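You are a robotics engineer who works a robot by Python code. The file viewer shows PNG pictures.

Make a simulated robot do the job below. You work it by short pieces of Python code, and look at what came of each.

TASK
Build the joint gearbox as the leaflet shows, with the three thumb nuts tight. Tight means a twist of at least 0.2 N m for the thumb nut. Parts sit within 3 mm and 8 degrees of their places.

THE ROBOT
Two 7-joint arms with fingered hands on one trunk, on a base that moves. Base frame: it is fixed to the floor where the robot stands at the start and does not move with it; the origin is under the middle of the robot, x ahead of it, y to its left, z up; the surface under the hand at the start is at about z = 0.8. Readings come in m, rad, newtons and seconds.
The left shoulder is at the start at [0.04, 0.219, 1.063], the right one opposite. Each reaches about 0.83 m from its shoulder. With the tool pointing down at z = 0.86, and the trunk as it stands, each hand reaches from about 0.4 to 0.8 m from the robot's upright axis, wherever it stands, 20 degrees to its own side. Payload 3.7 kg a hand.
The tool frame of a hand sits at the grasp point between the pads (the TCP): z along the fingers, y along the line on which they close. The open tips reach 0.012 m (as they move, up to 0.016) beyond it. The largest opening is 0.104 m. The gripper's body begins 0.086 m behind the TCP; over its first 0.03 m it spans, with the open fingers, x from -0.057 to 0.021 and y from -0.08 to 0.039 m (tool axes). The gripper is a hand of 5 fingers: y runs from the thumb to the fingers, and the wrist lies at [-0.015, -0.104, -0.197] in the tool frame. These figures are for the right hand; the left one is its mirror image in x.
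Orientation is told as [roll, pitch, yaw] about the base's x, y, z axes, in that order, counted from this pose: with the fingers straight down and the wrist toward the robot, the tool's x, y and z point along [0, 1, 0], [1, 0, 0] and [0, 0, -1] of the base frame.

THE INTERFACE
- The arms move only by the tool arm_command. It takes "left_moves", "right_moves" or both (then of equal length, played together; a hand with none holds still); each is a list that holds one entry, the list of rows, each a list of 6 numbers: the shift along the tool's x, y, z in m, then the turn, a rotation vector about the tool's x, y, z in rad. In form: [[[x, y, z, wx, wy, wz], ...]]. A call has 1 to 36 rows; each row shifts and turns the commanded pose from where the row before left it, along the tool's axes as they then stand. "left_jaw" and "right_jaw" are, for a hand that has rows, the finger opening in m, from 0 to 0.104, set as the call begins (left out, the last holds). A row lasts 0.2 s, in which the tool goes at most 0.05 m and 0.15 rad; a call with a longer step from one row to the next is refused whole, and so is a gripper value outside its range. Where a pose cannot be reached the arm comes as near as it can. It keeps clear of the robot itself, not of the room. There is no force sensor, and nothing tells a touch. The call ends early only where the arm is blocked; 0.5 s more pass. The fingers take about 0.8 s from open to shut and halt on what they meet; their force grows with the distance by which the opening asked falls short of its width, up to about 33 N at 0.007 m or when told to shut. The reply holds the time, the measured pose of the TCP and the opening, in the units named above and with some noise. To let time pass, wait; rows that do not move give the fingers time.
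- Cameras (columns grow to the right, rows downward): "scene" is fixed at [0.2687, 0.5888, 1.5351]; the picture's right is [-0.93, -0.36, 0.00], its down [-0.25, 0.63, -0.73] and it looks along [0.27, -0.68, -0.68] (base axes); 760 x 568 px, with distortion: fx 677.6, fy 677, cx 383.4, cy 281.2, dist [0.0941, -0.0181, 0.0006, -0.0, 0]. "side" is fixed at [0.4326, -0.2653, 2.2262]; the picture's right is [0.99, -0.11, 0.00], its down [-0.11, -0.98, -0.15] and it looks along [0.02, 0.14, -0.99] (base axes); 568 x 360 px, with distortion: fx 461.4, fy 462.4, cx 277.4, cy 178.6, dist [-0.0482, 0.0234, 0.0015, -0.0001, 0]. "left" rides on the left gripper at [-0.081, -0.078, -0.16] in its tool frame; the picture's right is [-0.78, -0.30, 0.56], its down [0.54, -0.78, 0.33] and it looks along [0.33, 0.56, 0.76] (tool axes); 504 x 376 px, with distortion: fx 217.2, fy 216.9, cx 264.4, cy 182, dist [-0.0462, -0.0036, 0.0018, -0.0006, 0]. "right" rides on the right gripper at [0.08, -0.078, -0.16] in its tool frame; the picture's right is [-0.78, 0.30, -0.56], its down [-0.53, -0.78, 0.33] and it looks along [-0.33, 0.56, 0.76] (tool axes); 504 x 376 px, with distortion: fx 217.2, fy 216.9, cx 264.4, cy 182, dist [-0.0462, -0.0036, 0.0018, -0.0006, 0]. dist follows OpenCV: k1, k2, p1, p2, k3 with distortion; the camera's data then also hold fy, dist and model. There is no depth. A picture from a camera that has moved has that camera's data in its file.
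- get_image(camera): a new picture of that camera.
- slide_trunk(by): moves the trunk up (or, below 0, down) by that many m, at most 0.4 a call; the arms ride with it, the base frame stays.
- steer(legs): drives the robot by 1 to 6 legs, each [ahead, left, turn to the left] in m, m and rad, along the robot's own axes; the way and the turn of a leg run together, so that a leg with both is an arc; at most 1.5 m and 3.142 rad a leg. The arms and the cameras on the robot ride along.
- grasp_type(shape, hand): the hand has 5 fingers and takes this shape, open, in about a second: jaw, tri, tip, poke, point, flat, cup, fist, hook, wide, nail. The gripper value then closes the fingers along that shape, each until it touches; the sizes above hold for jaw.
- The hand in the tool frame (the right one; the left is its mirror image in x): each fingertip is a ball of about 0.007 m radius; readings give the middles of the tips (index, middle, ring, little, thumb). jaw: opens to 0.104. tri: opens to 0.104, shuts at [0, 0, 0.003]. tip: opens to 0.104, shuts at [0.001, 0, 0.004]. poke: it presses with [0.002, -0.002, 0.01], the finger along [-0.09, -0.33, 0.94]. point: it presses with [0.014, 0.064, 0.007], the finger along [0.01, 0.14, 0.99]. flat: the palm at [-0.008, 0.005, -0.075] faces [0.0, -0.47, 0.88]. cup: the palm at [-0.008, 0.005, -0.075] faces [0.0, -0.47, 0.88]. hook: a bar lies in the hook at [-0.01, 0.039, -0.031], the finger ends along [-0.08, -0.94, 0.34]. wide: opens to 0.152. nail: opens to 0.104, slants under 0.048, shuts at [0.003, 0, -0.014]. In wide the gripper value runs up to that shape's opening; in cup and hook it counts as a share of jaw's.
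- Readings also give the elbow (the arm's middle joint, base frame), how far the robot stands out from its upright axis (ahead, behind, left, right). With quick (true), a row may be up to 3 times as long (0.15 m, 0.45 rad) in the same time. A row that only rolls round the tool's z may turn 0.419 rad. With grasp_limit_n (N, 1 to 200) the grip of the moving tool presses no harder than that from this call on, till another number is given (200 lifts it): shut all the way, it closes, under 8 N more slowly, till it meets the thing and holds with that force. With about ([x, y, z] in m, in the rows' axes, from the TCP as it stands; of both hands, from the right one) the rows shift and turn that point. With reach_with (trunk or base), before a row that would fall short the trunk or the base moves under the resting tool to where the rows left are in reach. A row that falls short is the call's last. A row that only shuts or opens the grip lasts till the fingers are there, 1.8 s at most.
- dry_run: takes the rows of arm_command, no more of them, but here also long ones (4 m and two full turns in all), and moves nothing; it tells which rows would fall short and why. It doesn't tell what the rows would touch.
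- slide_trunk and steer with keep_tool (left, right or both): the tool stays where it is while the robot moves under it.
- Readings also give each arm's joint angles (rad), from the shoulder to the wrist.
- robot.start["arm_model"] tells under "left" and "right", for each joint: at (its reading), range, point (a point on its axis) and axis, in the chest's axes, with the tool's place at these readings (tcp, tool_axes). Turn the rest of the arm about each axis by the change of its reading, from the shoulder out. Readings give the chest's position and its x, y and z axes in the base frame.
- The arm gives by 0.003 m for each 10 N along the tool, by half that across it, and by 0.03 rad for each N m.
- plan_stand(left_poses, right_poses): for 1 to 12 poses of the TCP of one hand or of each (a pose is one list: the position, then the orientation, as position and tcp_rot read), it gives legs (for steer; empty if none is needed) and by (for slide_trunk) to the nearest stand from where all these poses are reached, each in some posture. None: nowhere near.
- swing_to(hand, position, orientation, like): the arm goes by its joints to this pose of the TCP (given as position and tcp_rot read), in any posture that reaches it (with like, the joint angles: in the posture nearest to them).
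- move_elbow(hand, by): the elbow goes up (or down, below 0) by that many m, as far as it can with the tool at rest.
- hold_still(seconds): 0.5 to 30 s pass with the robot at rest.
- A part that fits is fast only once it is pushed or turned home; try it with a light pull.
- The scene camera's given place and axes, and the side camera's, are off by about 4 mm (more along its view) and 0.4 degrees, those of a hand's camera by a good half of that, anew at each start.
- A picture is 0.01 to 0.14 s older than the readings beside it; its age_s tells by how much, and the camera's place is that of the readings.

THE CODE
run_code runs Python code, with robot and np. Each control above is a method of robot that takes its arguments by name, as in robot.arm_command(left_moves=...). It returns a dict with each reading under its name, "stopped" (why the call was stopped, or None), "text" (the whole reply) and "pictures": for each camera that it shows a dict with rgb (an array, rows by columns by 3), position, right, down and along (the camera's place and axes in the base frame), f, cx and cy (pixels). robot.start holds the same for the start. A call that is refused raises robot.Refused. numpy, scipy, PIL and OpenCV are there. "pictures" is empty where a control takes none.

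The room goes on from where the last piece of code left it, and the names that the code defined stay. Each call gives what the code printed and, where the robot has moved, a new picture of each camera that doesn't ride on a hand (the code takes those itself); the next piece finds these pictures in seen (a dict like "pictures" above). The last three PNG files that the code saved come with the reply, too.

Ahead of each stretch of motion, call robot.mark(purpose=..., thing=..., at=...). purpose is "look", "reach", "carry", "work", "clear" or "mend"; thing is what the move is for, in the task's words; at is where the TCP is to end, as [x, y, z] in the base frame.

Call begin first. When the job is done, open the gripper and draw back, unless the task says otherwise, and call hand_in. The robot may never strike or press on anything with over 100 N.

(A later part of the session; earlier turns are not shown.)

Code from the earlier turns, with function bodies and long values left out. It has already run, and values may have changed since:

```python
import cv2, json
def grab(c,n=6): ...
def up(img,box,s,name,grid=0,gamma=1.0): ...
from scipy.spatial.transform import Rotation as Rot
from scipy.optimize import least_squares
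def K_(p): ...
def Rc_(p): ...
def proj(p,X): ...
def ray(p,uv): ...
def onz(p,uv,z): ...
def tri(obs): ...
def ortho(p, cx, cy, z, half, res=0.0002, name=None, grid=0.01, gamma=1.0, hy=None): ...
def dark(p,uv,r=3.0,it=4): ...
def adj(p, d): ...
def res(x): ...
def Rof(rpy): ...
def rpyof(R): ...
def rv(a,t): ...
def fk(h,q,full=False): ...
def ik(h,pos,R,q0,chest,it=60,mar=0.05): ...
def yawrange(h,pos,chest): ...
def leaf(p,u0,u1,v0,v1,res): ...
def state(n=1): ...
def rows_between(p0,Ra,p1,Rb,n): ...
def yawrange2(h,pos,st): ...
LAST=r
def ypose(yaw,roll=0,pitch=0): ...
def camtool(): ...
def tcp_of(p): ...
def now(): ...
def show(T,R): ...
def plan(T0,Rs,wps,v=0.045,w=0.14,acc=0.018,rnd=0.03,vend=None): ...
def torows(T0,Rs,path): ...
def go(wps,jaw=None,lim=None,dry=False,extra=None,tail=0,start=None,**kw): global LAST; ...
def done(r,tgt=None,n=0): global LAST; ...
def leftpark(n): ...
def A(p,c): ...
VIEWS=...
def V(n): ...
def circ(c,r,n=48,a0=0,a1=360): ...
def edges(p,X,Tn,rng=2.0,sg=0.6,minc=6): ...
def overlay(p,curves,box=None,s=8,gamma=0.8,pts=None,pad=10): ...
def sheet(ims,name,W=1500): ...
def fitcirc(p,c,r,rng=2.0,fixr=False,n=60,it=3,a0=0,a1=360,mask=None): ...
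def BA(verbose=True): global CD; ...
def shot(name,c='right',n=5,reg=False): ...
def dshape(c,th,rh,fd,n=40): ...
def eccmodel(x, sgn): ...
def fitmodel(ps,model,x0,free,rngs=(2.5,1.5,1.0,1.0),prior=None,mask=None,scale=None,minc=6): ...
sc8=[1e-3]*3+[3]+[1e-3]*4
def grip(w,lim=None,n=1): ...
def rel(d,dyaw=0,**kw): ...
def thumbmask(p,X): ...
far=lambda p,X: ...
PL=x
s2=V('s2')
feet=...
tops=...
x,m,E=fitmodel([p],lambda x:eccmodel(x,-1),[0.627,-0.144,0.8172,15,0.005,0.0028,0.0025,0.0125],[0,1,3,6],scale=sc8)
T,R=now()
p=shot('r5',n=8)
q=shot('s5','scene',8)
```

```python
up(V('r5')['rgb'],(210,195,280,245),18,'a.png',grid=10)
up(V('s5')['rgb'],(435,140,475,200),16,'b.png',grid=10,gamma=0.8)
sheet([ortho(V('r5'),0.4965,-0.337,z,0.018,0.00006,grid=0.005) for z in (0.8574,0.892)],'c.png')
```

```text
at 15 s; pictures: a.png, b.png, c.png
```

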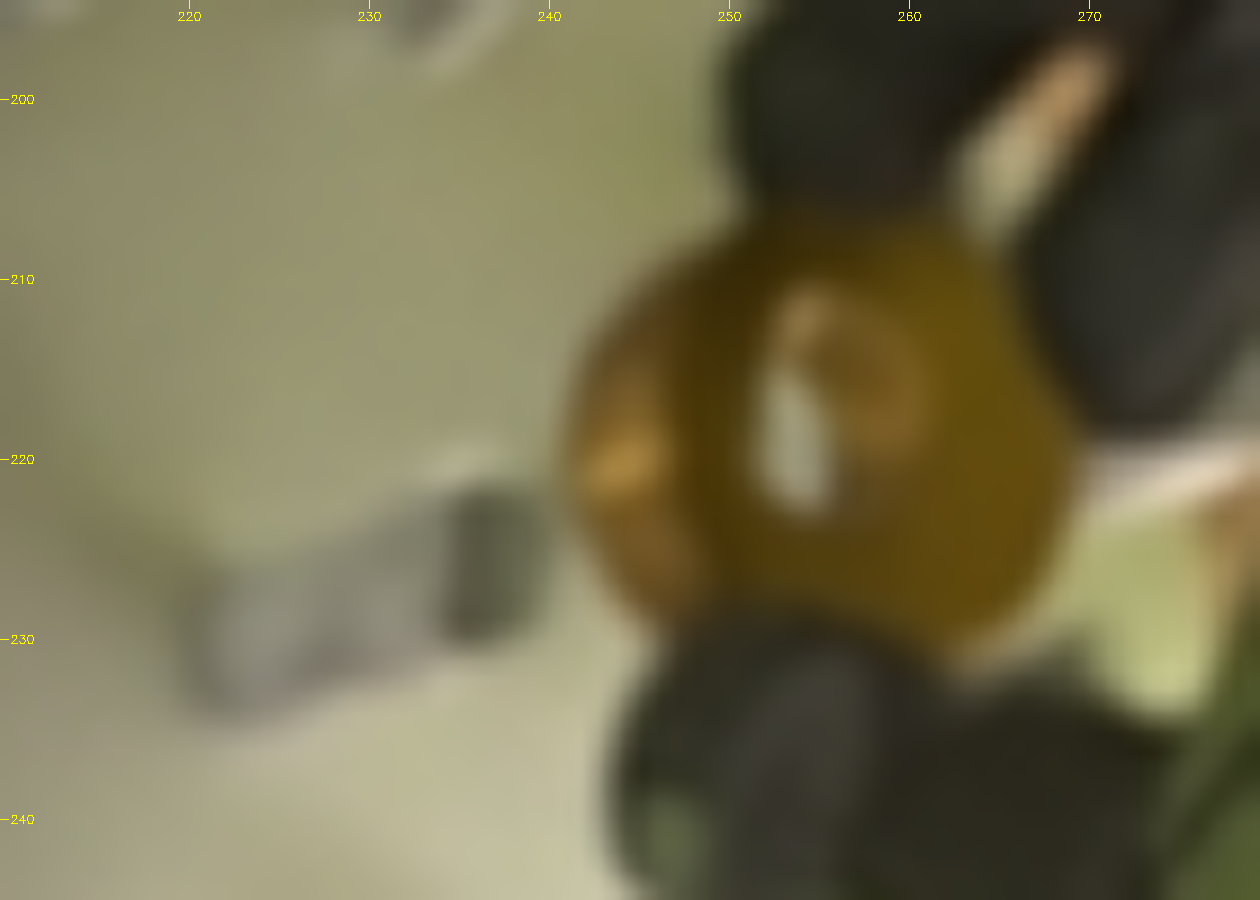

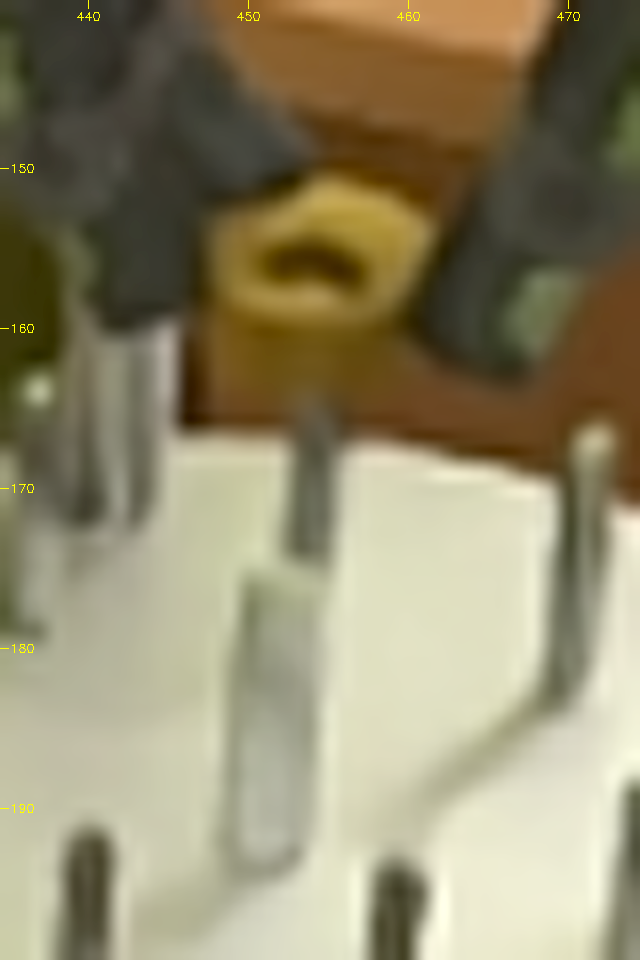

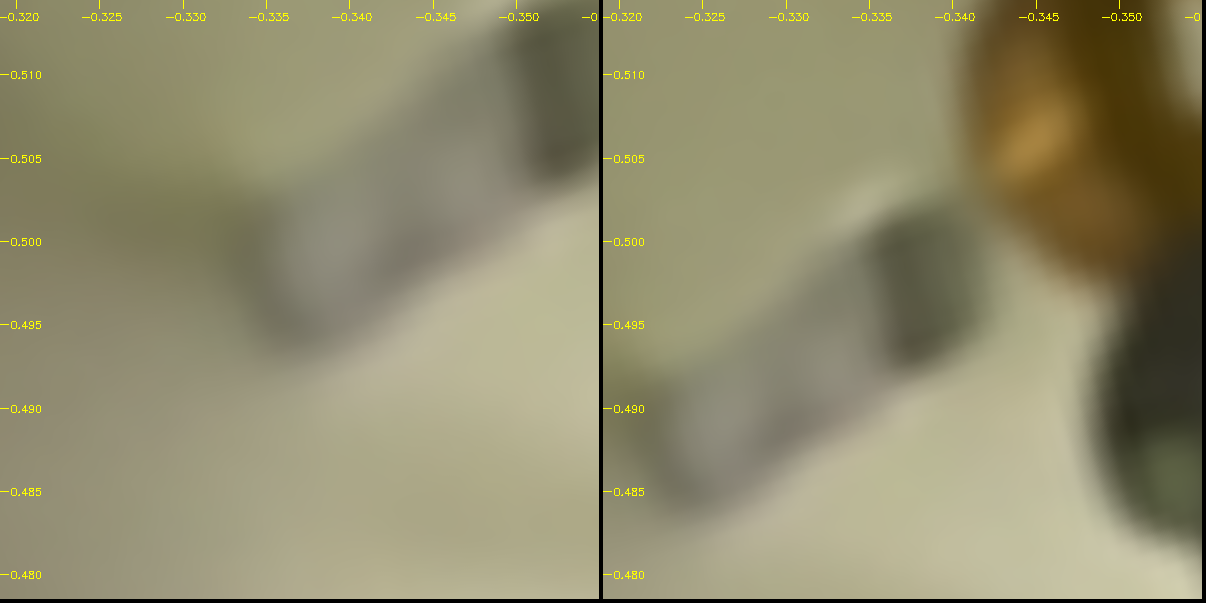

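```python
def U(a): a=np.radians(a); return np.array([np.cos(a),np.sin(a),0])
EZ=np.array([0,0,1.])
def sil(p,c,r,z0,z1,n=6):
    d=np.array(c[:2])-p['position'][:2];d/=np.linalg.norm(d);w=np.array([-d[1],d[0],0])
    zs=np.linspace(z0,z1,n);X=np.array([[c[0],c[1],z] for z in zs])
    return np.vstack([X+r*w,X-r*w]),np.tile(EZ,(2*n,1))
def farcap(p,c,r,n=5,half=50):
    d=np.array(c[:2])-p['position'][:2];a=np.degrees(np.arctan2(d[1],d[0])); return circ(c,r,n,a-half,a+half+2*half/(n-1))
def nearcap(p,c,r,n=5,half=50):
    d=np.array(c[:2])-p['position'][:2];a=np.degrees(np.arctan2(d[1],d[0]))+180; return circ(c,r,n,a-half,a+half+2*half/(n-1))
def cat(L): return np.vstack([a for a,b in L]),np.vstack([b for a,b in L])
# B: cx,cy,z0,th0,Rplate,Rpins,rpin,hpin,Rpost,rpost,hpost,rstud,hstud,rshaft,hshaft,fd
B=np.array([0.4965,-0.3368,0.8574,-80,0.078,0.045,0.0025,0.031,0.066,0.006,0.036,0.0025,0.057,0.005,0.034,0.0026])
scB=[1e-3]*3+[1]+[1e-3]*12
def pin(k,B_=None): B_=B if B_ is None else B_; return B_[:3]+B_[5]*U(B_[3]+40*k)
def post(k,B_=None): B_=B if B_ is None else B_; return B_[:3]+B_[8]*U(B_[3]+20+120*k)
def basemodel(p,B_,pins=range(9),posts=range(3),shaft=True,plate=True,zlo=0.004):
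    L=[];z=B_[2]
    if plate: L.append(circ(B_[:3],B_[4],120))
    for k in pins:
        c=pin(k,B_);L.append(sil(p,c,B_[6],z+zlo,z+B_[7]-0.004));L.append(farcap(p,c+EZ*B_[7],B_[6]*0.8,3,25))
    for k in posts:
        c=post(k,B_);L.append(sil(p,c,B_[9],z+0.006,z+B_[10]-0.003));L.append(sil(p,c,B_[11],z+B_[10]+0.009,z+B_[12]-0.003,4));L.append(farcap(p,c+EZ*B_[12],B_[11]*0.8,3,25))
    if shaft:
        L.append(dshape(B_[:3]+EZ*B_[14],B_[3]+180,B_[13],B_[15],12))
    return cat(L)
def handmask(p,X,thr=0.0):
    # drop points that fall on the dark/green hand (hand camera) 
    if 'hm' not in p['_c']: return np.ones(len(X),bool)
    uv=np.round(proj(p,X)).astype(int);H,W=p['rgb'].shape[:2];uv[:,0]=uv[:,0].clip(0,W-1);uv[:,1]=uv[:,1].clip(0,H-1)
    return ~p['_c']['hm'][uv[:,1],uv[:,0]]
def setmask(name,polys):
    p=VIEWS[name][0];m=np.zeros(p['rgb'].shape[:2],np.uint8)
    for pl_ in polys: cv2.fillPoly(m,[np.array(pl_,np.int32)],1)
    p['_c']['hm']=m>0
setmask('r5',[[(240,212),(248,195),(258,175),(310,135),(504,135),(504,376),(330,376),(290,274),(262,258),(241,246)]])
setmask('r0',[[(222,292),(235,268),(262,240),(504,100),(504,376),(262,300),(240,305)]])
setmask('r2',[[(250,190),(280,148),(315,138),(345,138),(400,180),(504,220),(504,376),(250,376)]])
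vs=['s2','r5','r0','r2','d2','r1']
def fitbase_multi(vs,B0,free,rngs=(2,1.5,1.2,1.0)):
    x=np.r_[B0,np.zeros(3*len(vs))];fr=list(free)+list(range(16,len(x)));sc=np.r_[scB,[1e-3]*3*len(vs)]
    ps=[V(v) for v in vs]
    def mod(x,i): 
        Bi=x[:16].copy();Bi[:3]+=x[16+3*i:19+3*i];return basemodel(ps[i],Bi)
    for rng in rngs:
        E=[]
        for i,p in enumerate(ps):
            X,Tn=mod(x,i);e,nr,ok,pk=edges(p,X,Tn,rng,minc=8);E.append((e,nr,ok&handmask(p,X)))
        def f(y):
            xx=x.copy();xx[fr]=y;r=[((proj(p,mod(xx,i)[0])-e)*nr).sum(1)[ok] for i,(p,(e,nr,ok)) in enumerate(zip(ps,E))]
            r+=[xx[16+3*i:19+3*i]/(0.001 if v[0]=='r' else 0.0003 if v[0]=='s' else 0.002)*0.5 for i,v in enumerate(vs)]
            return np.concatenate(r)
        s=least_squares(f,x[fr],loss='cauchy',f_scale=0.3,x_scale=sc[fr]);x[fr]=s.x
    return x,np.median(np.abs(s.fun)),[overlay(p,[mod(x,i)[0]],s=6,pts=E[i][0][E[i][2]]) for i,p in enumerate(ps)]
x,m,ims=fitbase_multi(vs[:4],B,range(16));print(x*1e3,m)
sheet(ims,'a.png',1700)
```

```text
[   496.9511   -337.0363    857.099  -78388.573      78.0869     45.9319      2.824      29.4022     65.7496      5.8096     11.9844      2.7763
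     56.3146      4.7796     33.3421      2.4185     -0.0323     -0.0174      0.0056      0.433      -0.6725      1.9763     -0.1213      0.9439
     -0.2429      0.1993      0.2589     -0.0204] 0.191089965315591
at 15 s; pictures: a.png
```

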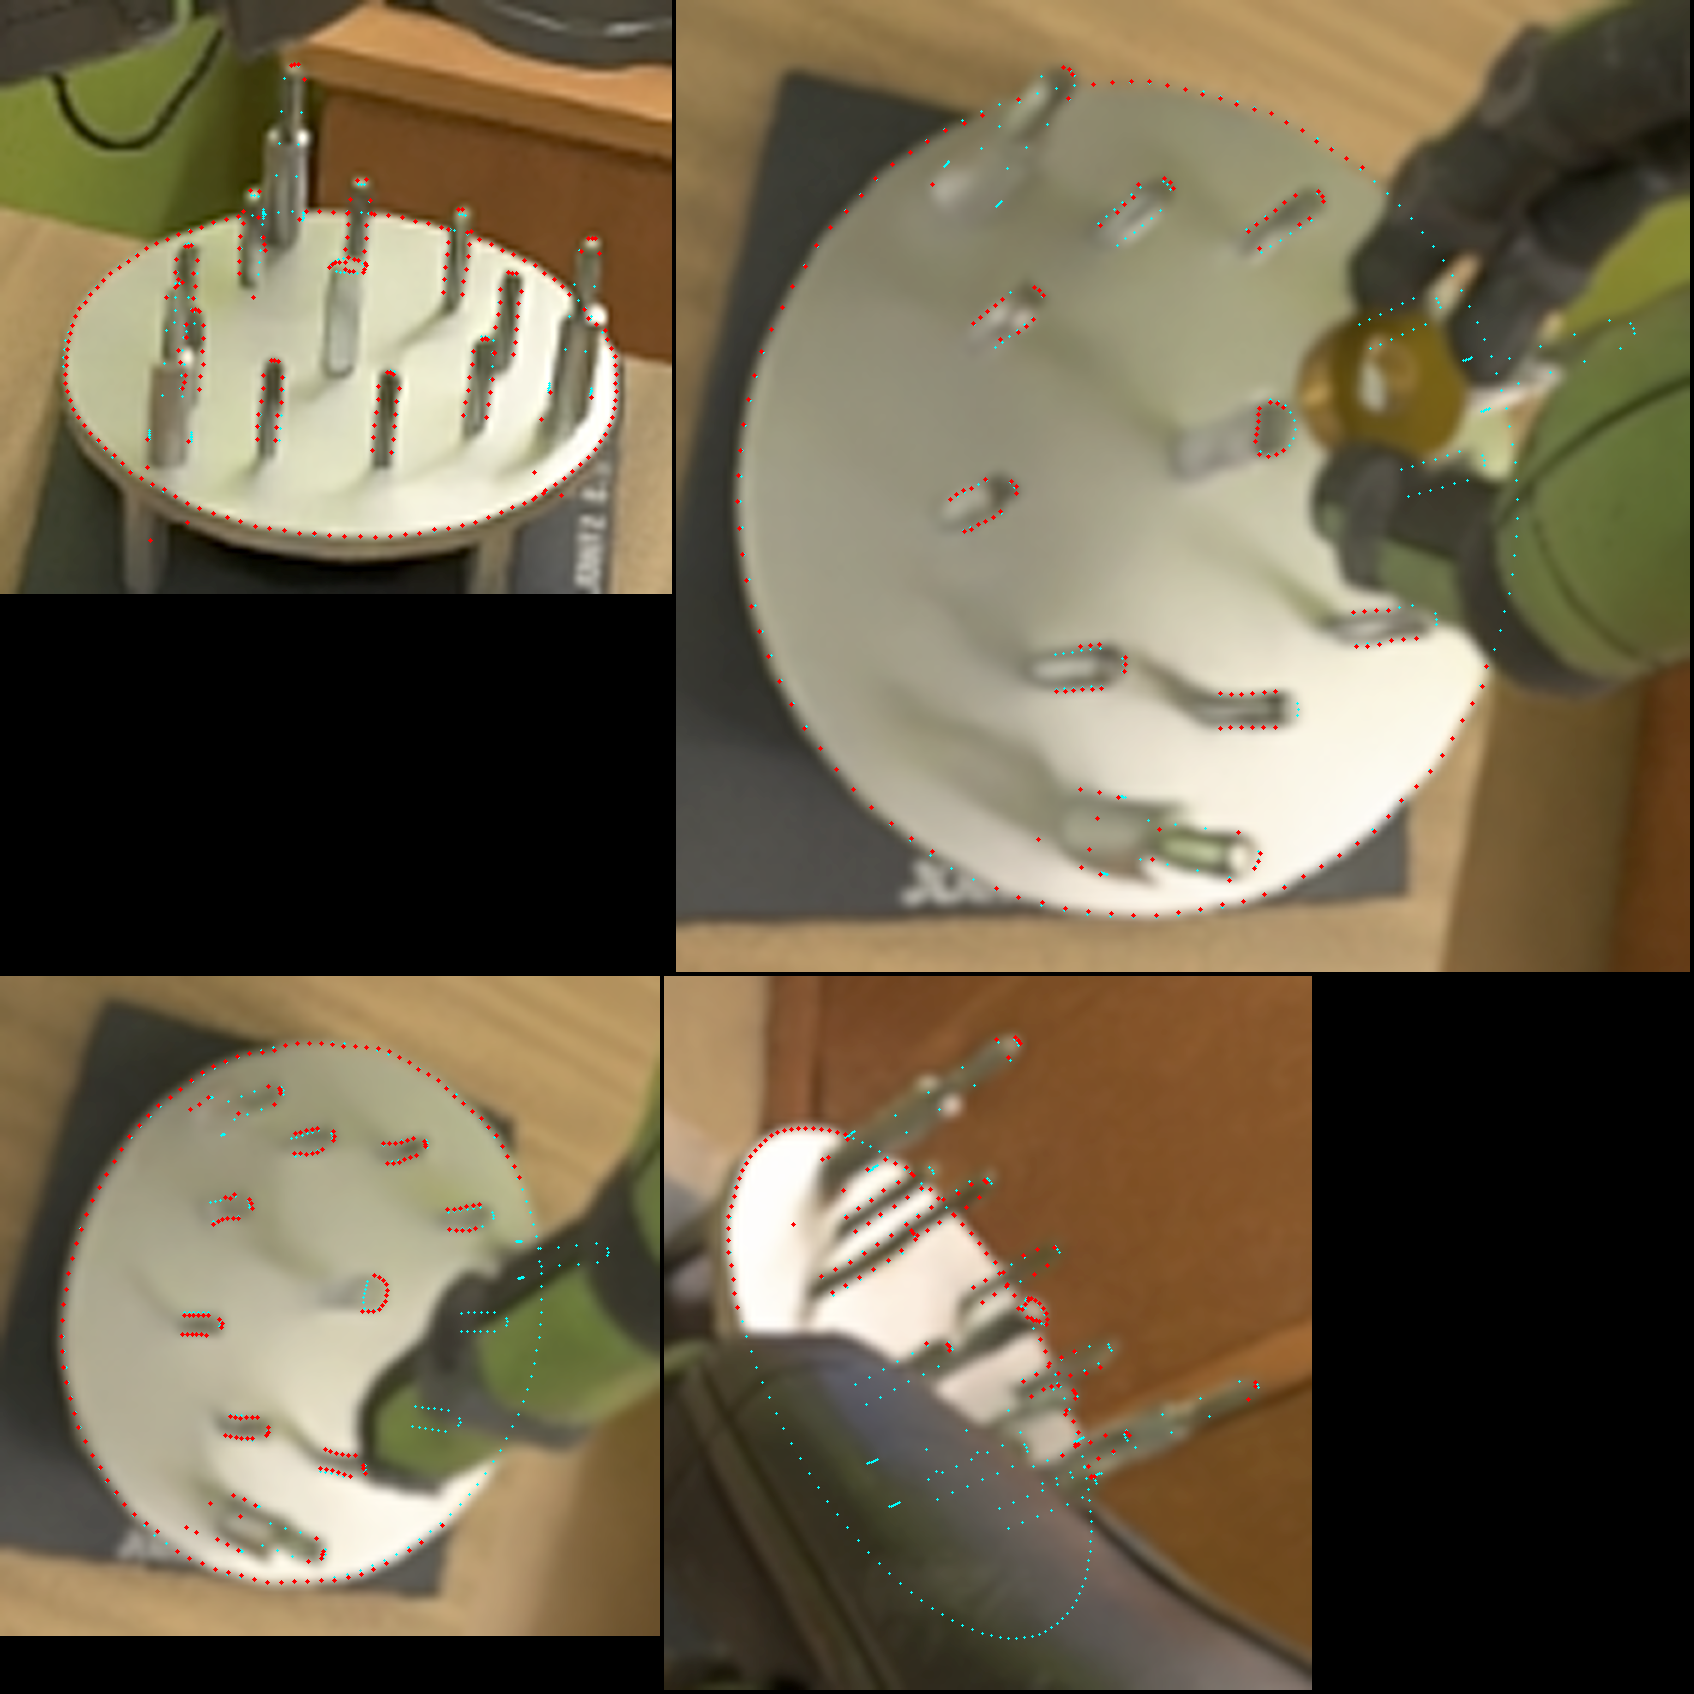

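```python
B=x[:16].copy();B[10]=0.035;B[5]=0.046;B[8]=0.066
def moved(p,d):
    # shift d[:3] and turn d[3:] (base axes) about the point looked at (the base's middle)
    q=dict(p);Rm=Rot.from_rotvec(d[3:]).as_matrix();c=B[:3]+EZ*0.03
    q['position']=c+Rm@(p['position']-c)+d[:3]
    q['right'],q['down'],q['along']=Rc_(p)@Rm.T
    return q
def locate(name,model=None,rngs=(3,2,1.2,1.0),st=0.0015,sr=0.002,d0=None):
    p=V(name);d=np.zeros(6) if d0 is None else np.array(d0,float); model=model or (lambda p:basemodel(p,B))
    for rng in rngs:
        q=moved(p,d);X,Tn=model(q);e,nr,ok,pk=edges(q,X,Tn,rng,minc=8);ok&=handmask(q,X)
        f=lambda d:np.r_[((proj(moved(p,d),X)-e)*nr).sum(1)[ok],d[:3]/st*0.5,d[3:]/sr*0.5]
        s=least_squares(f,d,loss='cauchy',f_scale=0.3,x_scale=1e-3);d=s.x
    q=moved(p,d);q['d']=d;q['fitimg']=lambda s_=5:overlay(q,[X],s=s_,pts=e[ok])
    print(name,'shift mm',np.round(d[:3]*1e3,2),'turn deg',np.round(np.degrees(d[3:]),2),'med',round(np.median(np.abs(s.fun)),2),'n',ok.sum())
    return q
q5=locate('r5')
def tilt(X,Tn,c,rx,ry):
    Rm=Rot.from_rotvec(np.radians([rx,ry,0])).as_matrix();return (X-c)@Rm.T+c,Tn@Rm.T
def eccfull(x,sgn,p=None,h=0.009):
    X,Tn=eccmodel(x,sgn)
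    if p is not None:
        c=x[:3]+sgn*x[6]*U(x[3])-EZ*x[10]; X2,T2=nearcap(p,c,x[7],24,75); X=np.vstack([X,X2]);Tn=np.vstack([Tn,T2])
    return tilt(X,Tn,x[:3],x[8],x[9])
def fitmulti(ps,model,x0,free,sc,rngs=(2.5,1.5,1.0,1.0),prior=None,masks=None,minc=6,wts=None,s_=12):
    x=np.array(x0,float);free=list(free);sc=np.array(sc,float);wts=wts or [1]*len(ps)
    for rng in rngs:
        E=[]
        for i,p in enumerate(ps):
            X,Tn=model(x,p);e,nr,ok,pk=edges(p,X,Tn,rng,minc=minc)
            if masks and masks[i] is not None: ok=ok&masks[i](proj(p,X))
            E.append((e,nr,ok))
        def f(y):
            xx=x.copy();xx[free]=y
            r=[((proj(p,model(xx,p)[0])-e)*nr).sum(1)[ok]*w for p,(e,nr,ok),w in zip(ps,E,wts)]
            if prior: r.append(np.array([(xx[i]-m)/sg*0.25 for i,(m,sg) in prior.items()]))
            return np.concatenate(r)
        s=least_squares(f,x[free],loss='cauchy',f_scale=0.25,x_scale=sc[free]);x[free]=s.x
    return x,np.median(np.abs(s.fun)),[overlay(p,[model(x,p)[0]],s=s_,pts=e[ok],pad=6) for p,(e,nr,ok) in zip(ps,E)]
def outside(*polys):
    def m(uv):
        ok=np.ones(len(uv),bool)
        for pl_ in polys:
            c=np.array(pl_,np.float32);ok&=np.array([cv2.pointPolygonTest(c,(float(u),float(v)),False)<0 for u,v in uv])
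        return ok
    return m
X0=tri([(q5,(256,217)),(V('s5'),(454,156.3))]);print(X0)
mr=outside([(243,227.5),(256,226.5),(262,230),(262,250),(243,250)],[(248,190),(275,190),(275,219),(267,219),(262,208.5),(248,209)])
ms=outside([(440,140),(454,140),(454,151.5),(448.5,154),(447.5,160),(440,160)],[(460.5,150),(470,150),(470,170),(459,170)])
scE=[1e-3]*3+[3]+[1e-3]*4+[3,3,1e-3]
for fr in ([0,1,2,3],[0,1,2,3,8,9,10]):
    x,m,ims=fitmulti([q5,V('s5')],lambda x,p:eccfull(x,-1,p),np.r_[X0[0],96,0.0053,0.0028,0.0025,0.0125,0,0,0.009],fr,scE,masks=[mr,ms],s_=18,rngs=(1.5,1.2,1,1))
    print(x*[1e3,1e3,1e3,1,1e3,1e3,1e3,1e3,1,1,1e3],m)
sheet(ims+[q5['fitimg']()],'a.png')
print('shaft top',B[:3]+EZ*B[14],B[3]+180)
```

```text
r5 shift mm [-0.46  0.72 -1.88] turn deg [-0.   -0.02 -0.01] med 0.24 n 219
(array([ 0.4974, -0.3365,  0.9293]), [array([-0.,  0.]), array([-0.1, -0.1])])
[ 496.9758 -335.8602  929.9147   97.7849    5.3       2.8       2.5      12.5       0.        0.        9.    ] 0.18094686101149854
[ 496.6801 -334.8228  930.5673  101.8252    5.3       2.8       2.5      12.5      -2.8347   -1.0472    8.4872] 0.1759286960137015
shaft top [ 0.497  -0.337   0.8904] 101.61142698602585
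at 15 s; pictures: a.png
```

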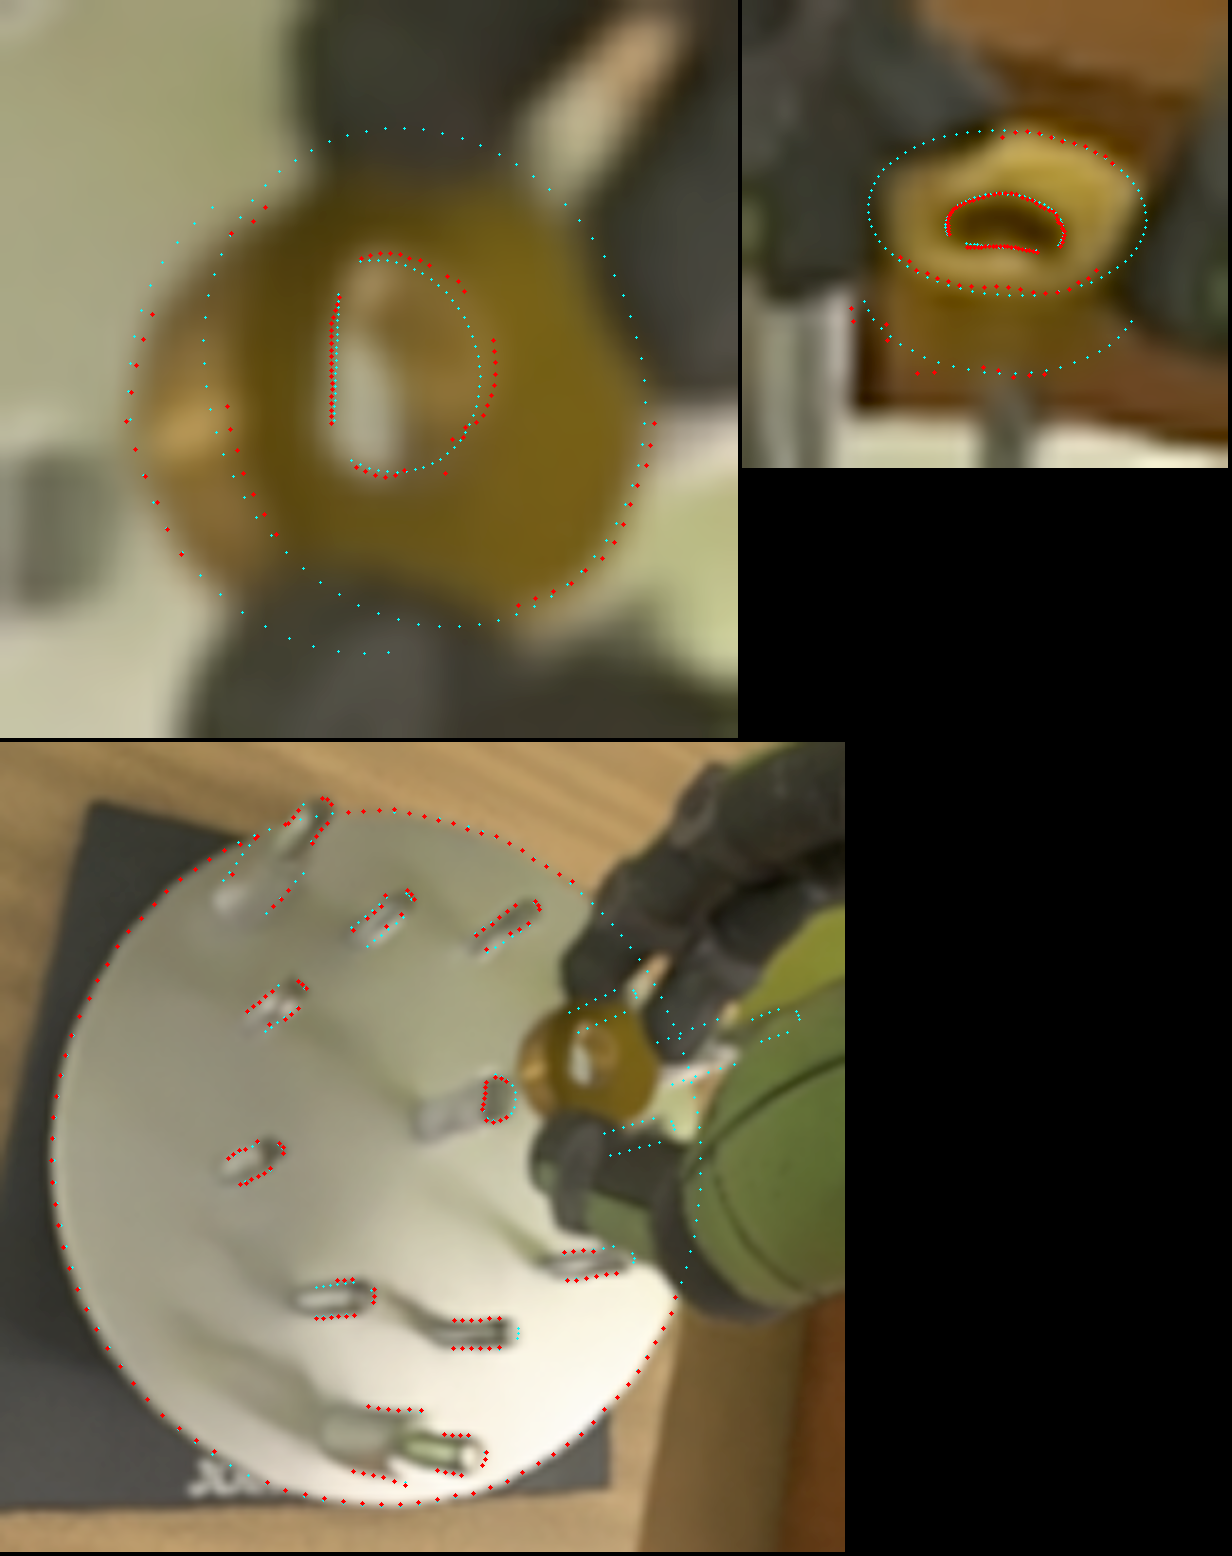

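```python
HM=[(240,212),(248,195),(258,175),(310,135),(504,135),(504,376),(330,376),(290,274),(262,258),(241,246)]
robot.mark(purpose='carry',thing='brass eccentric',at=[0.496,-0.342,0.905])
rel([0,-0.001,-0.0275],2,v=0.012,acc=0.006,tail=1)
shot('r6',n=8);shot('s6','scene',8);setmask('r6',[HM]);q6=locate('r6',lambda p:basemodel(p,B,shaft=False))
xe=np.r_[0.497,-0.3365,0.902,101,0.0053,0.0028,0.0025,0.0122,0,0,0.009]
sheet([overlay(q6,[eccfull(xe,-1,q6)[0]],s=18,pad=10),overlay(V('s6'),[eccfull(xe,-1,V('s6'))[0]],s=18,pad=14),overlay(V('s6'),[],(430,150,480,200),14),q6['fitimg']()],'a.png',1700)
```

```text
t 16.2 5 rows [ 0.4937 -0.3409  0.9033] rpy [ 0.42 -0.28 -6.23] err mm [-2.2  1.4 -1.9] w 0.0195 stopped None j [2.286, 1.785, -2.032, 2.072, -1.937, 1.304, -2.543]
r6 shift mm [ 0.36  0.47 -0.58] turn deg [-0.04 -0.05  0.  ] med 0.24 n 177
at 16 s; pictures: scene, side, a.png
```

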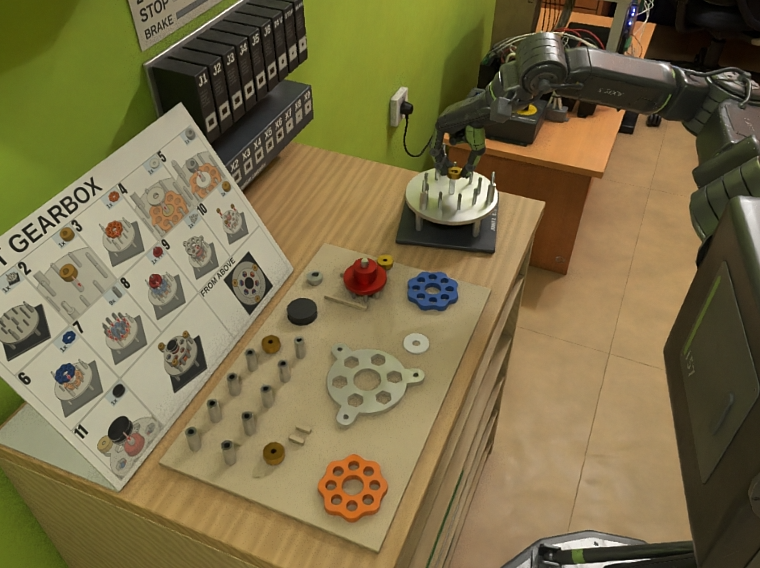

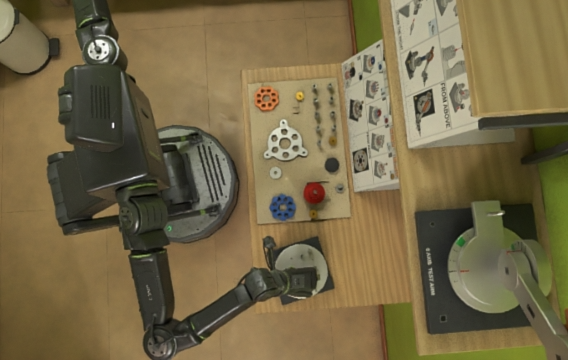

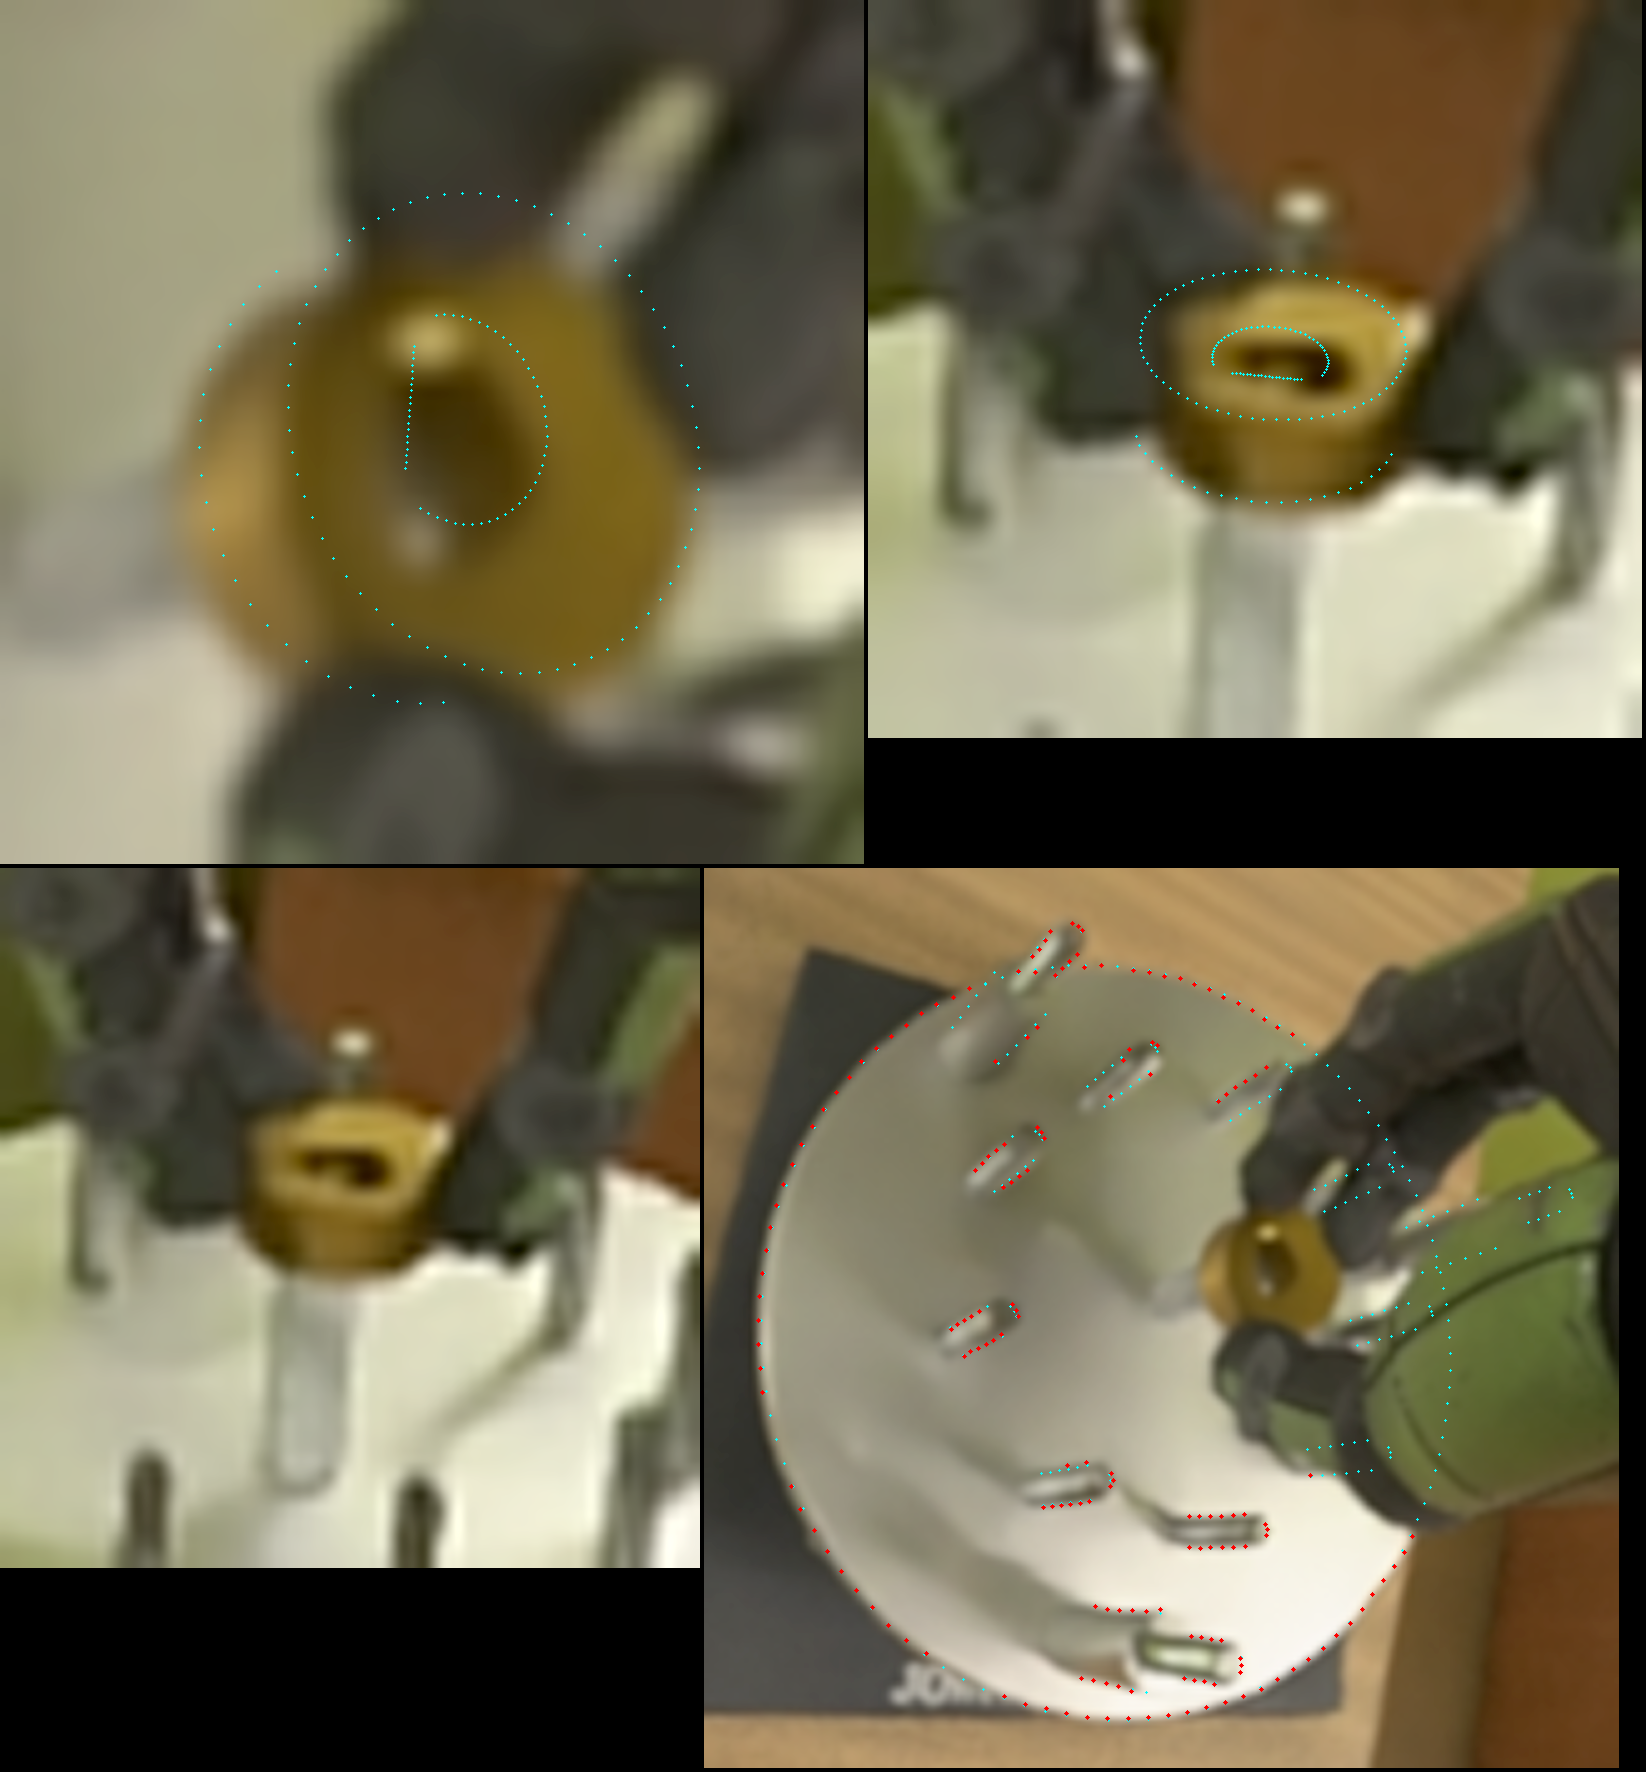

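```python
ms=outside([(440,155),(453,155),(453,167),(448.5,168.5),(447,174),(440,174)],[(460.5,165),(470,165),(470,185),(458.5,185),(459,175)])
for fr in ([0,1,2,3],[0,1,2,3,7,10],[0,1,2,3,7,8,9,10]):
    x,m,ims=fitmulti([q6,V('s6')],lambda x,p:eccfull(x,-1,p),np.r_[0.4955,-0.3355,0.9015,101,0.0053,0.0028,0.0025,0.0122,0,0,0.009],fr,scE,masks=[mr,ms],s_=18,rngs=(1.5,1.2,1,1))
    print(x*[1e3,1e3,1e3,1,1e3,1e3,1e3,1e3,1,1,1e3],m)
sheet(ims,'a.png')
```

```text
[ 494.771  -336.6364  901.2751   99.7832    5.3       2.8       2.5      12.2       0.        0.        9.    ] 0.15769768423453706
[ 494.7344 -336.605   901.4052  100.2057    5.3       2.8       2.5      12.1695    0.        0.        9.4162] 0.15272442568592784
[ 494.71   -336.6952  901.3471  101.2331    5.3       2.8       2.5      12.1961    0.8396   -1.3839    9.3907] 0.1446081970467053
at 16 s; pictures: a.png
```

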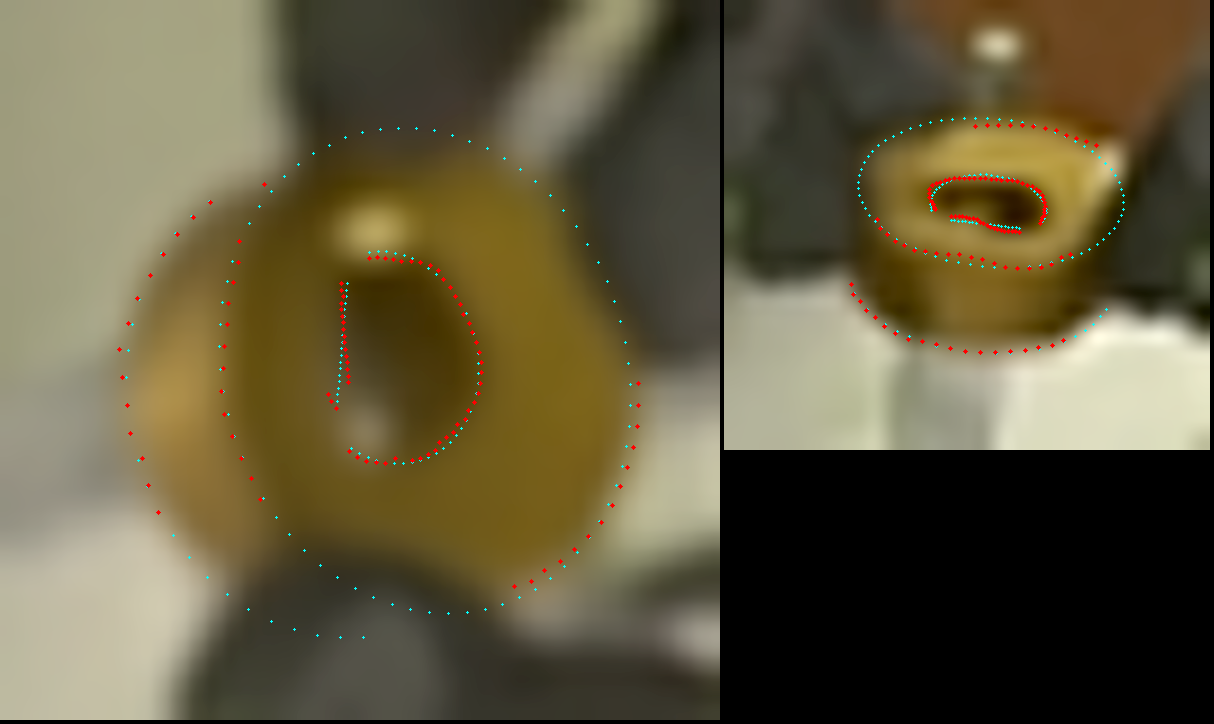

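```python
def meas_ecc(n,x0,sgn,mr,msf):
    shot('r'+n,n=6);shot('s'+n,'scene',6);setmask('r'+n,[HM]);q=locate('r'+n,lambda p:basemodel(p,B,shaft=False))
    c=proj(V('s'+n),x0[:3])[0]
    x,m,ims=fitmulti([q,V('s'+n)],lambda x,p:eccfull(x,sgn,p),x0,[0,1,2,3],scE,masks=[mr,msf(c)],s_=18,rngs=(2,1.2,1,1))
    print('hole',np.round(x[:3]*1e3,2),'flat',round(x[3],1),'med',round(m,2),'| off shaft mm',np.round((x[:3]-B[:3])*1e3,2))
    sheet(ims+[overlay(V('s'+n),[],(425,145,485,205),12)],'a.png',2100);return x,q
def msf(c):
    d=c-np.array([454,171.5]); return outside(np.array([(440,155),(453,155),(453,167),(448.5,168.5),(447,174),(440,174)])+d,np.array([(460.5,165),(470,165),(470,185),(458.5,185),(459,175)])+d)
rel([0.0022,-0.0004,-0.0003],0.7,tail=1)
xe=np.r_[0.497,-0.337,0.901,101,0.0053,0.0028,0.0025,0.0122,0,0,0.0093]
x,q=meas_ecc('7',xe,-1,mr,msf)
```

```text
t 16.8 2 rows [ 0.4967 -0.3406  0.903 ] rpy [ 0.47 -0.31 -5.33] err mm [0.8 0.6 0.1] w 0.0193 stopped None j [2.285, 1.778, -2.033, 2.056, -1.927, 1.293, -2.562]
r7 shift mm [ 0.42 -0.54  0.48] turn deg [ 0.   -0.07 -0.04] med 0.26 n 185
hole [ 498.47 -337.05  901.74] flat 93.0 med 0.12 | off shaft mm [ 1.52 -0.01 44.64]
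at 17 s; pictures: scene, side, a.png
```

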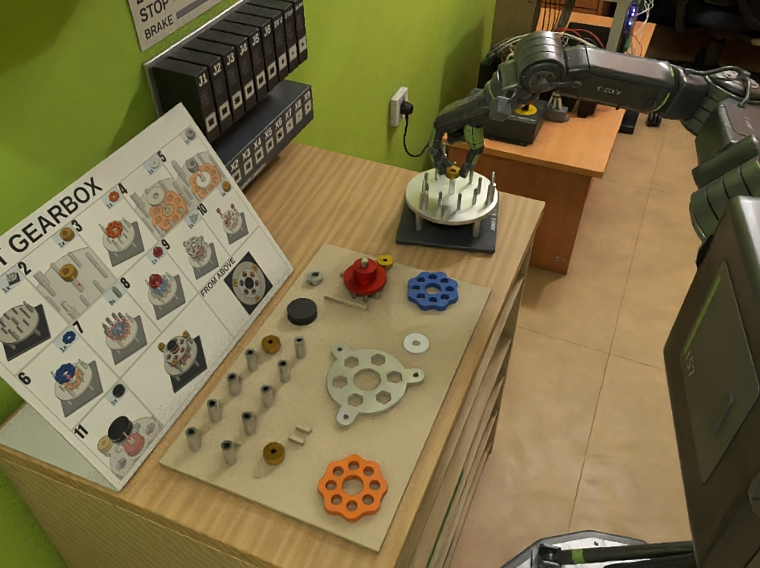

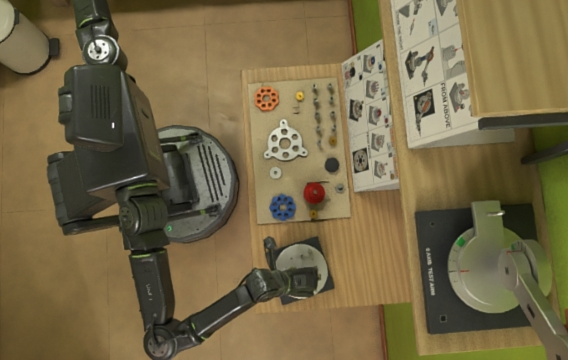

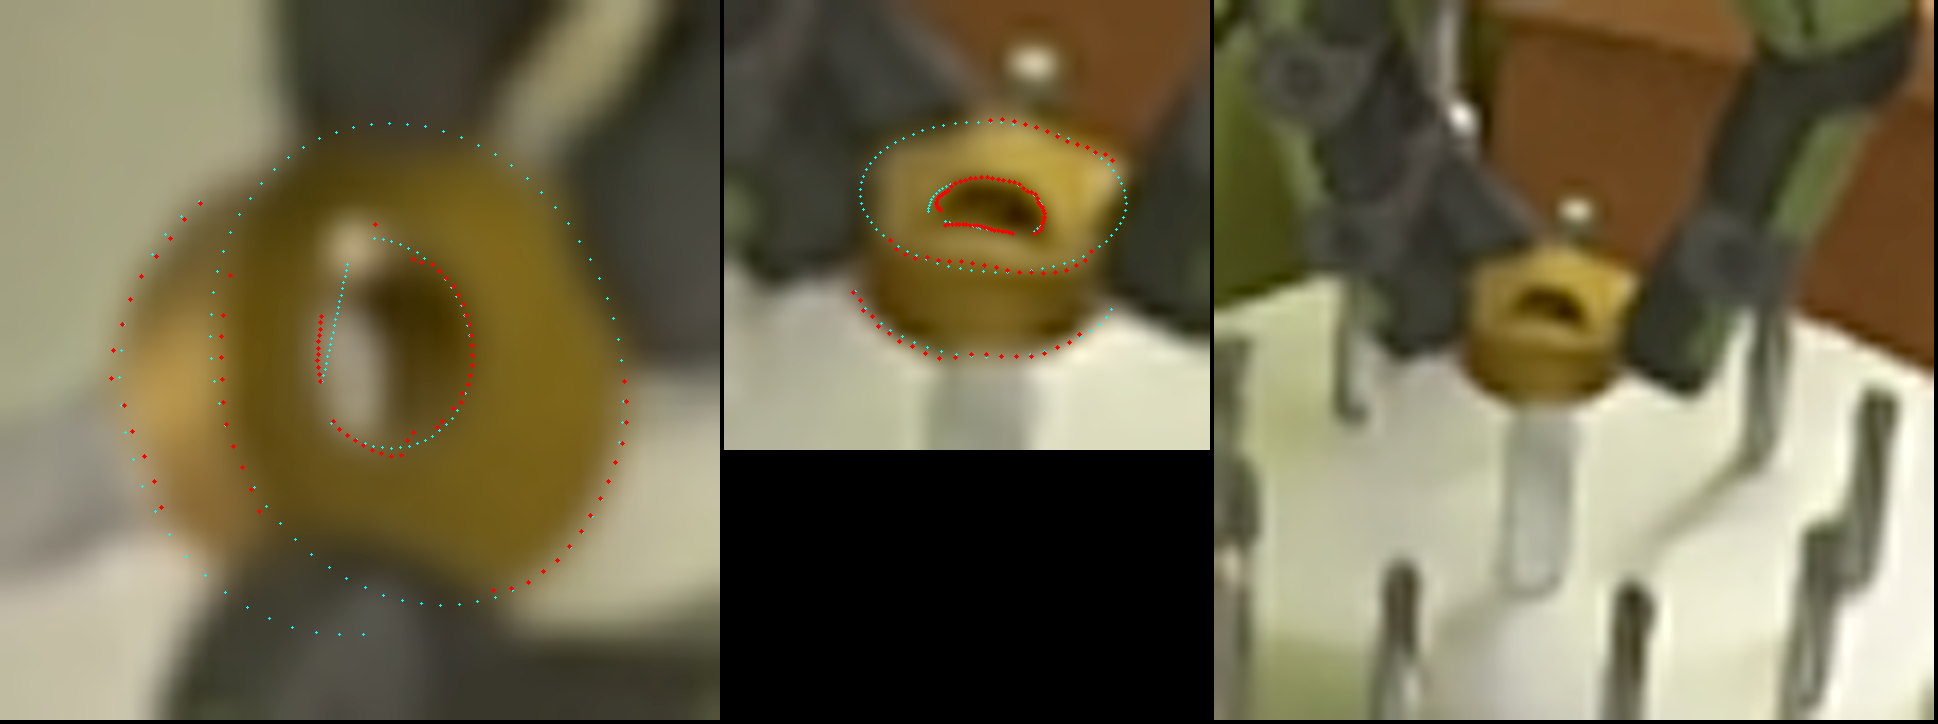

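```python
LP=[robot.get_image(camera='left')['pictures']['left']['position']]
rel([-0.0009,0,-0.0065],0,v=0.002,acc=0.002,tail=1)
LP.append(robot.get_image(camera='left')['pictures']['left']['position']);print(LP,LAST['right_fingertips'])
xe[2]=0.8955
x,q=meas_ecc('8',xe,-1,mr,msf)
```

```text
t 17.9 5 rows [ 0.4952 -0.3414  0.8972] rpy [ 0.37 -0.21 -5.51] err mm [-0.6 -0.8  0.6] w 0.0197 stopped None j [2.272, 1.785, -2.04, 2.061, -1.937, 1.278, -2.559]
[array([0.3099, 0.4476, 1.1309]), array([0.3098, 0.4474, 1.1309])] [[0.0091, 0.0154, 0.0031], [-0.0105, 0.0155, 0.0029], [-0.0247, -0.0051, -0.0656], [-0.036, -0.007, -0.0711], [0.0003, -0.016, 0.0027]]
r8 shift mm [0.95 0.43 0.3 ] turn deg [ 0.01 -0.18  0.04] med 0.26 n 178
hole [ 496.88 -337.05  896.54] flat 116.1 med 0.16 | off shaft mm [-0.08 -0.01 39.44]
at 18 s; pictures: scene, side, a.png
```

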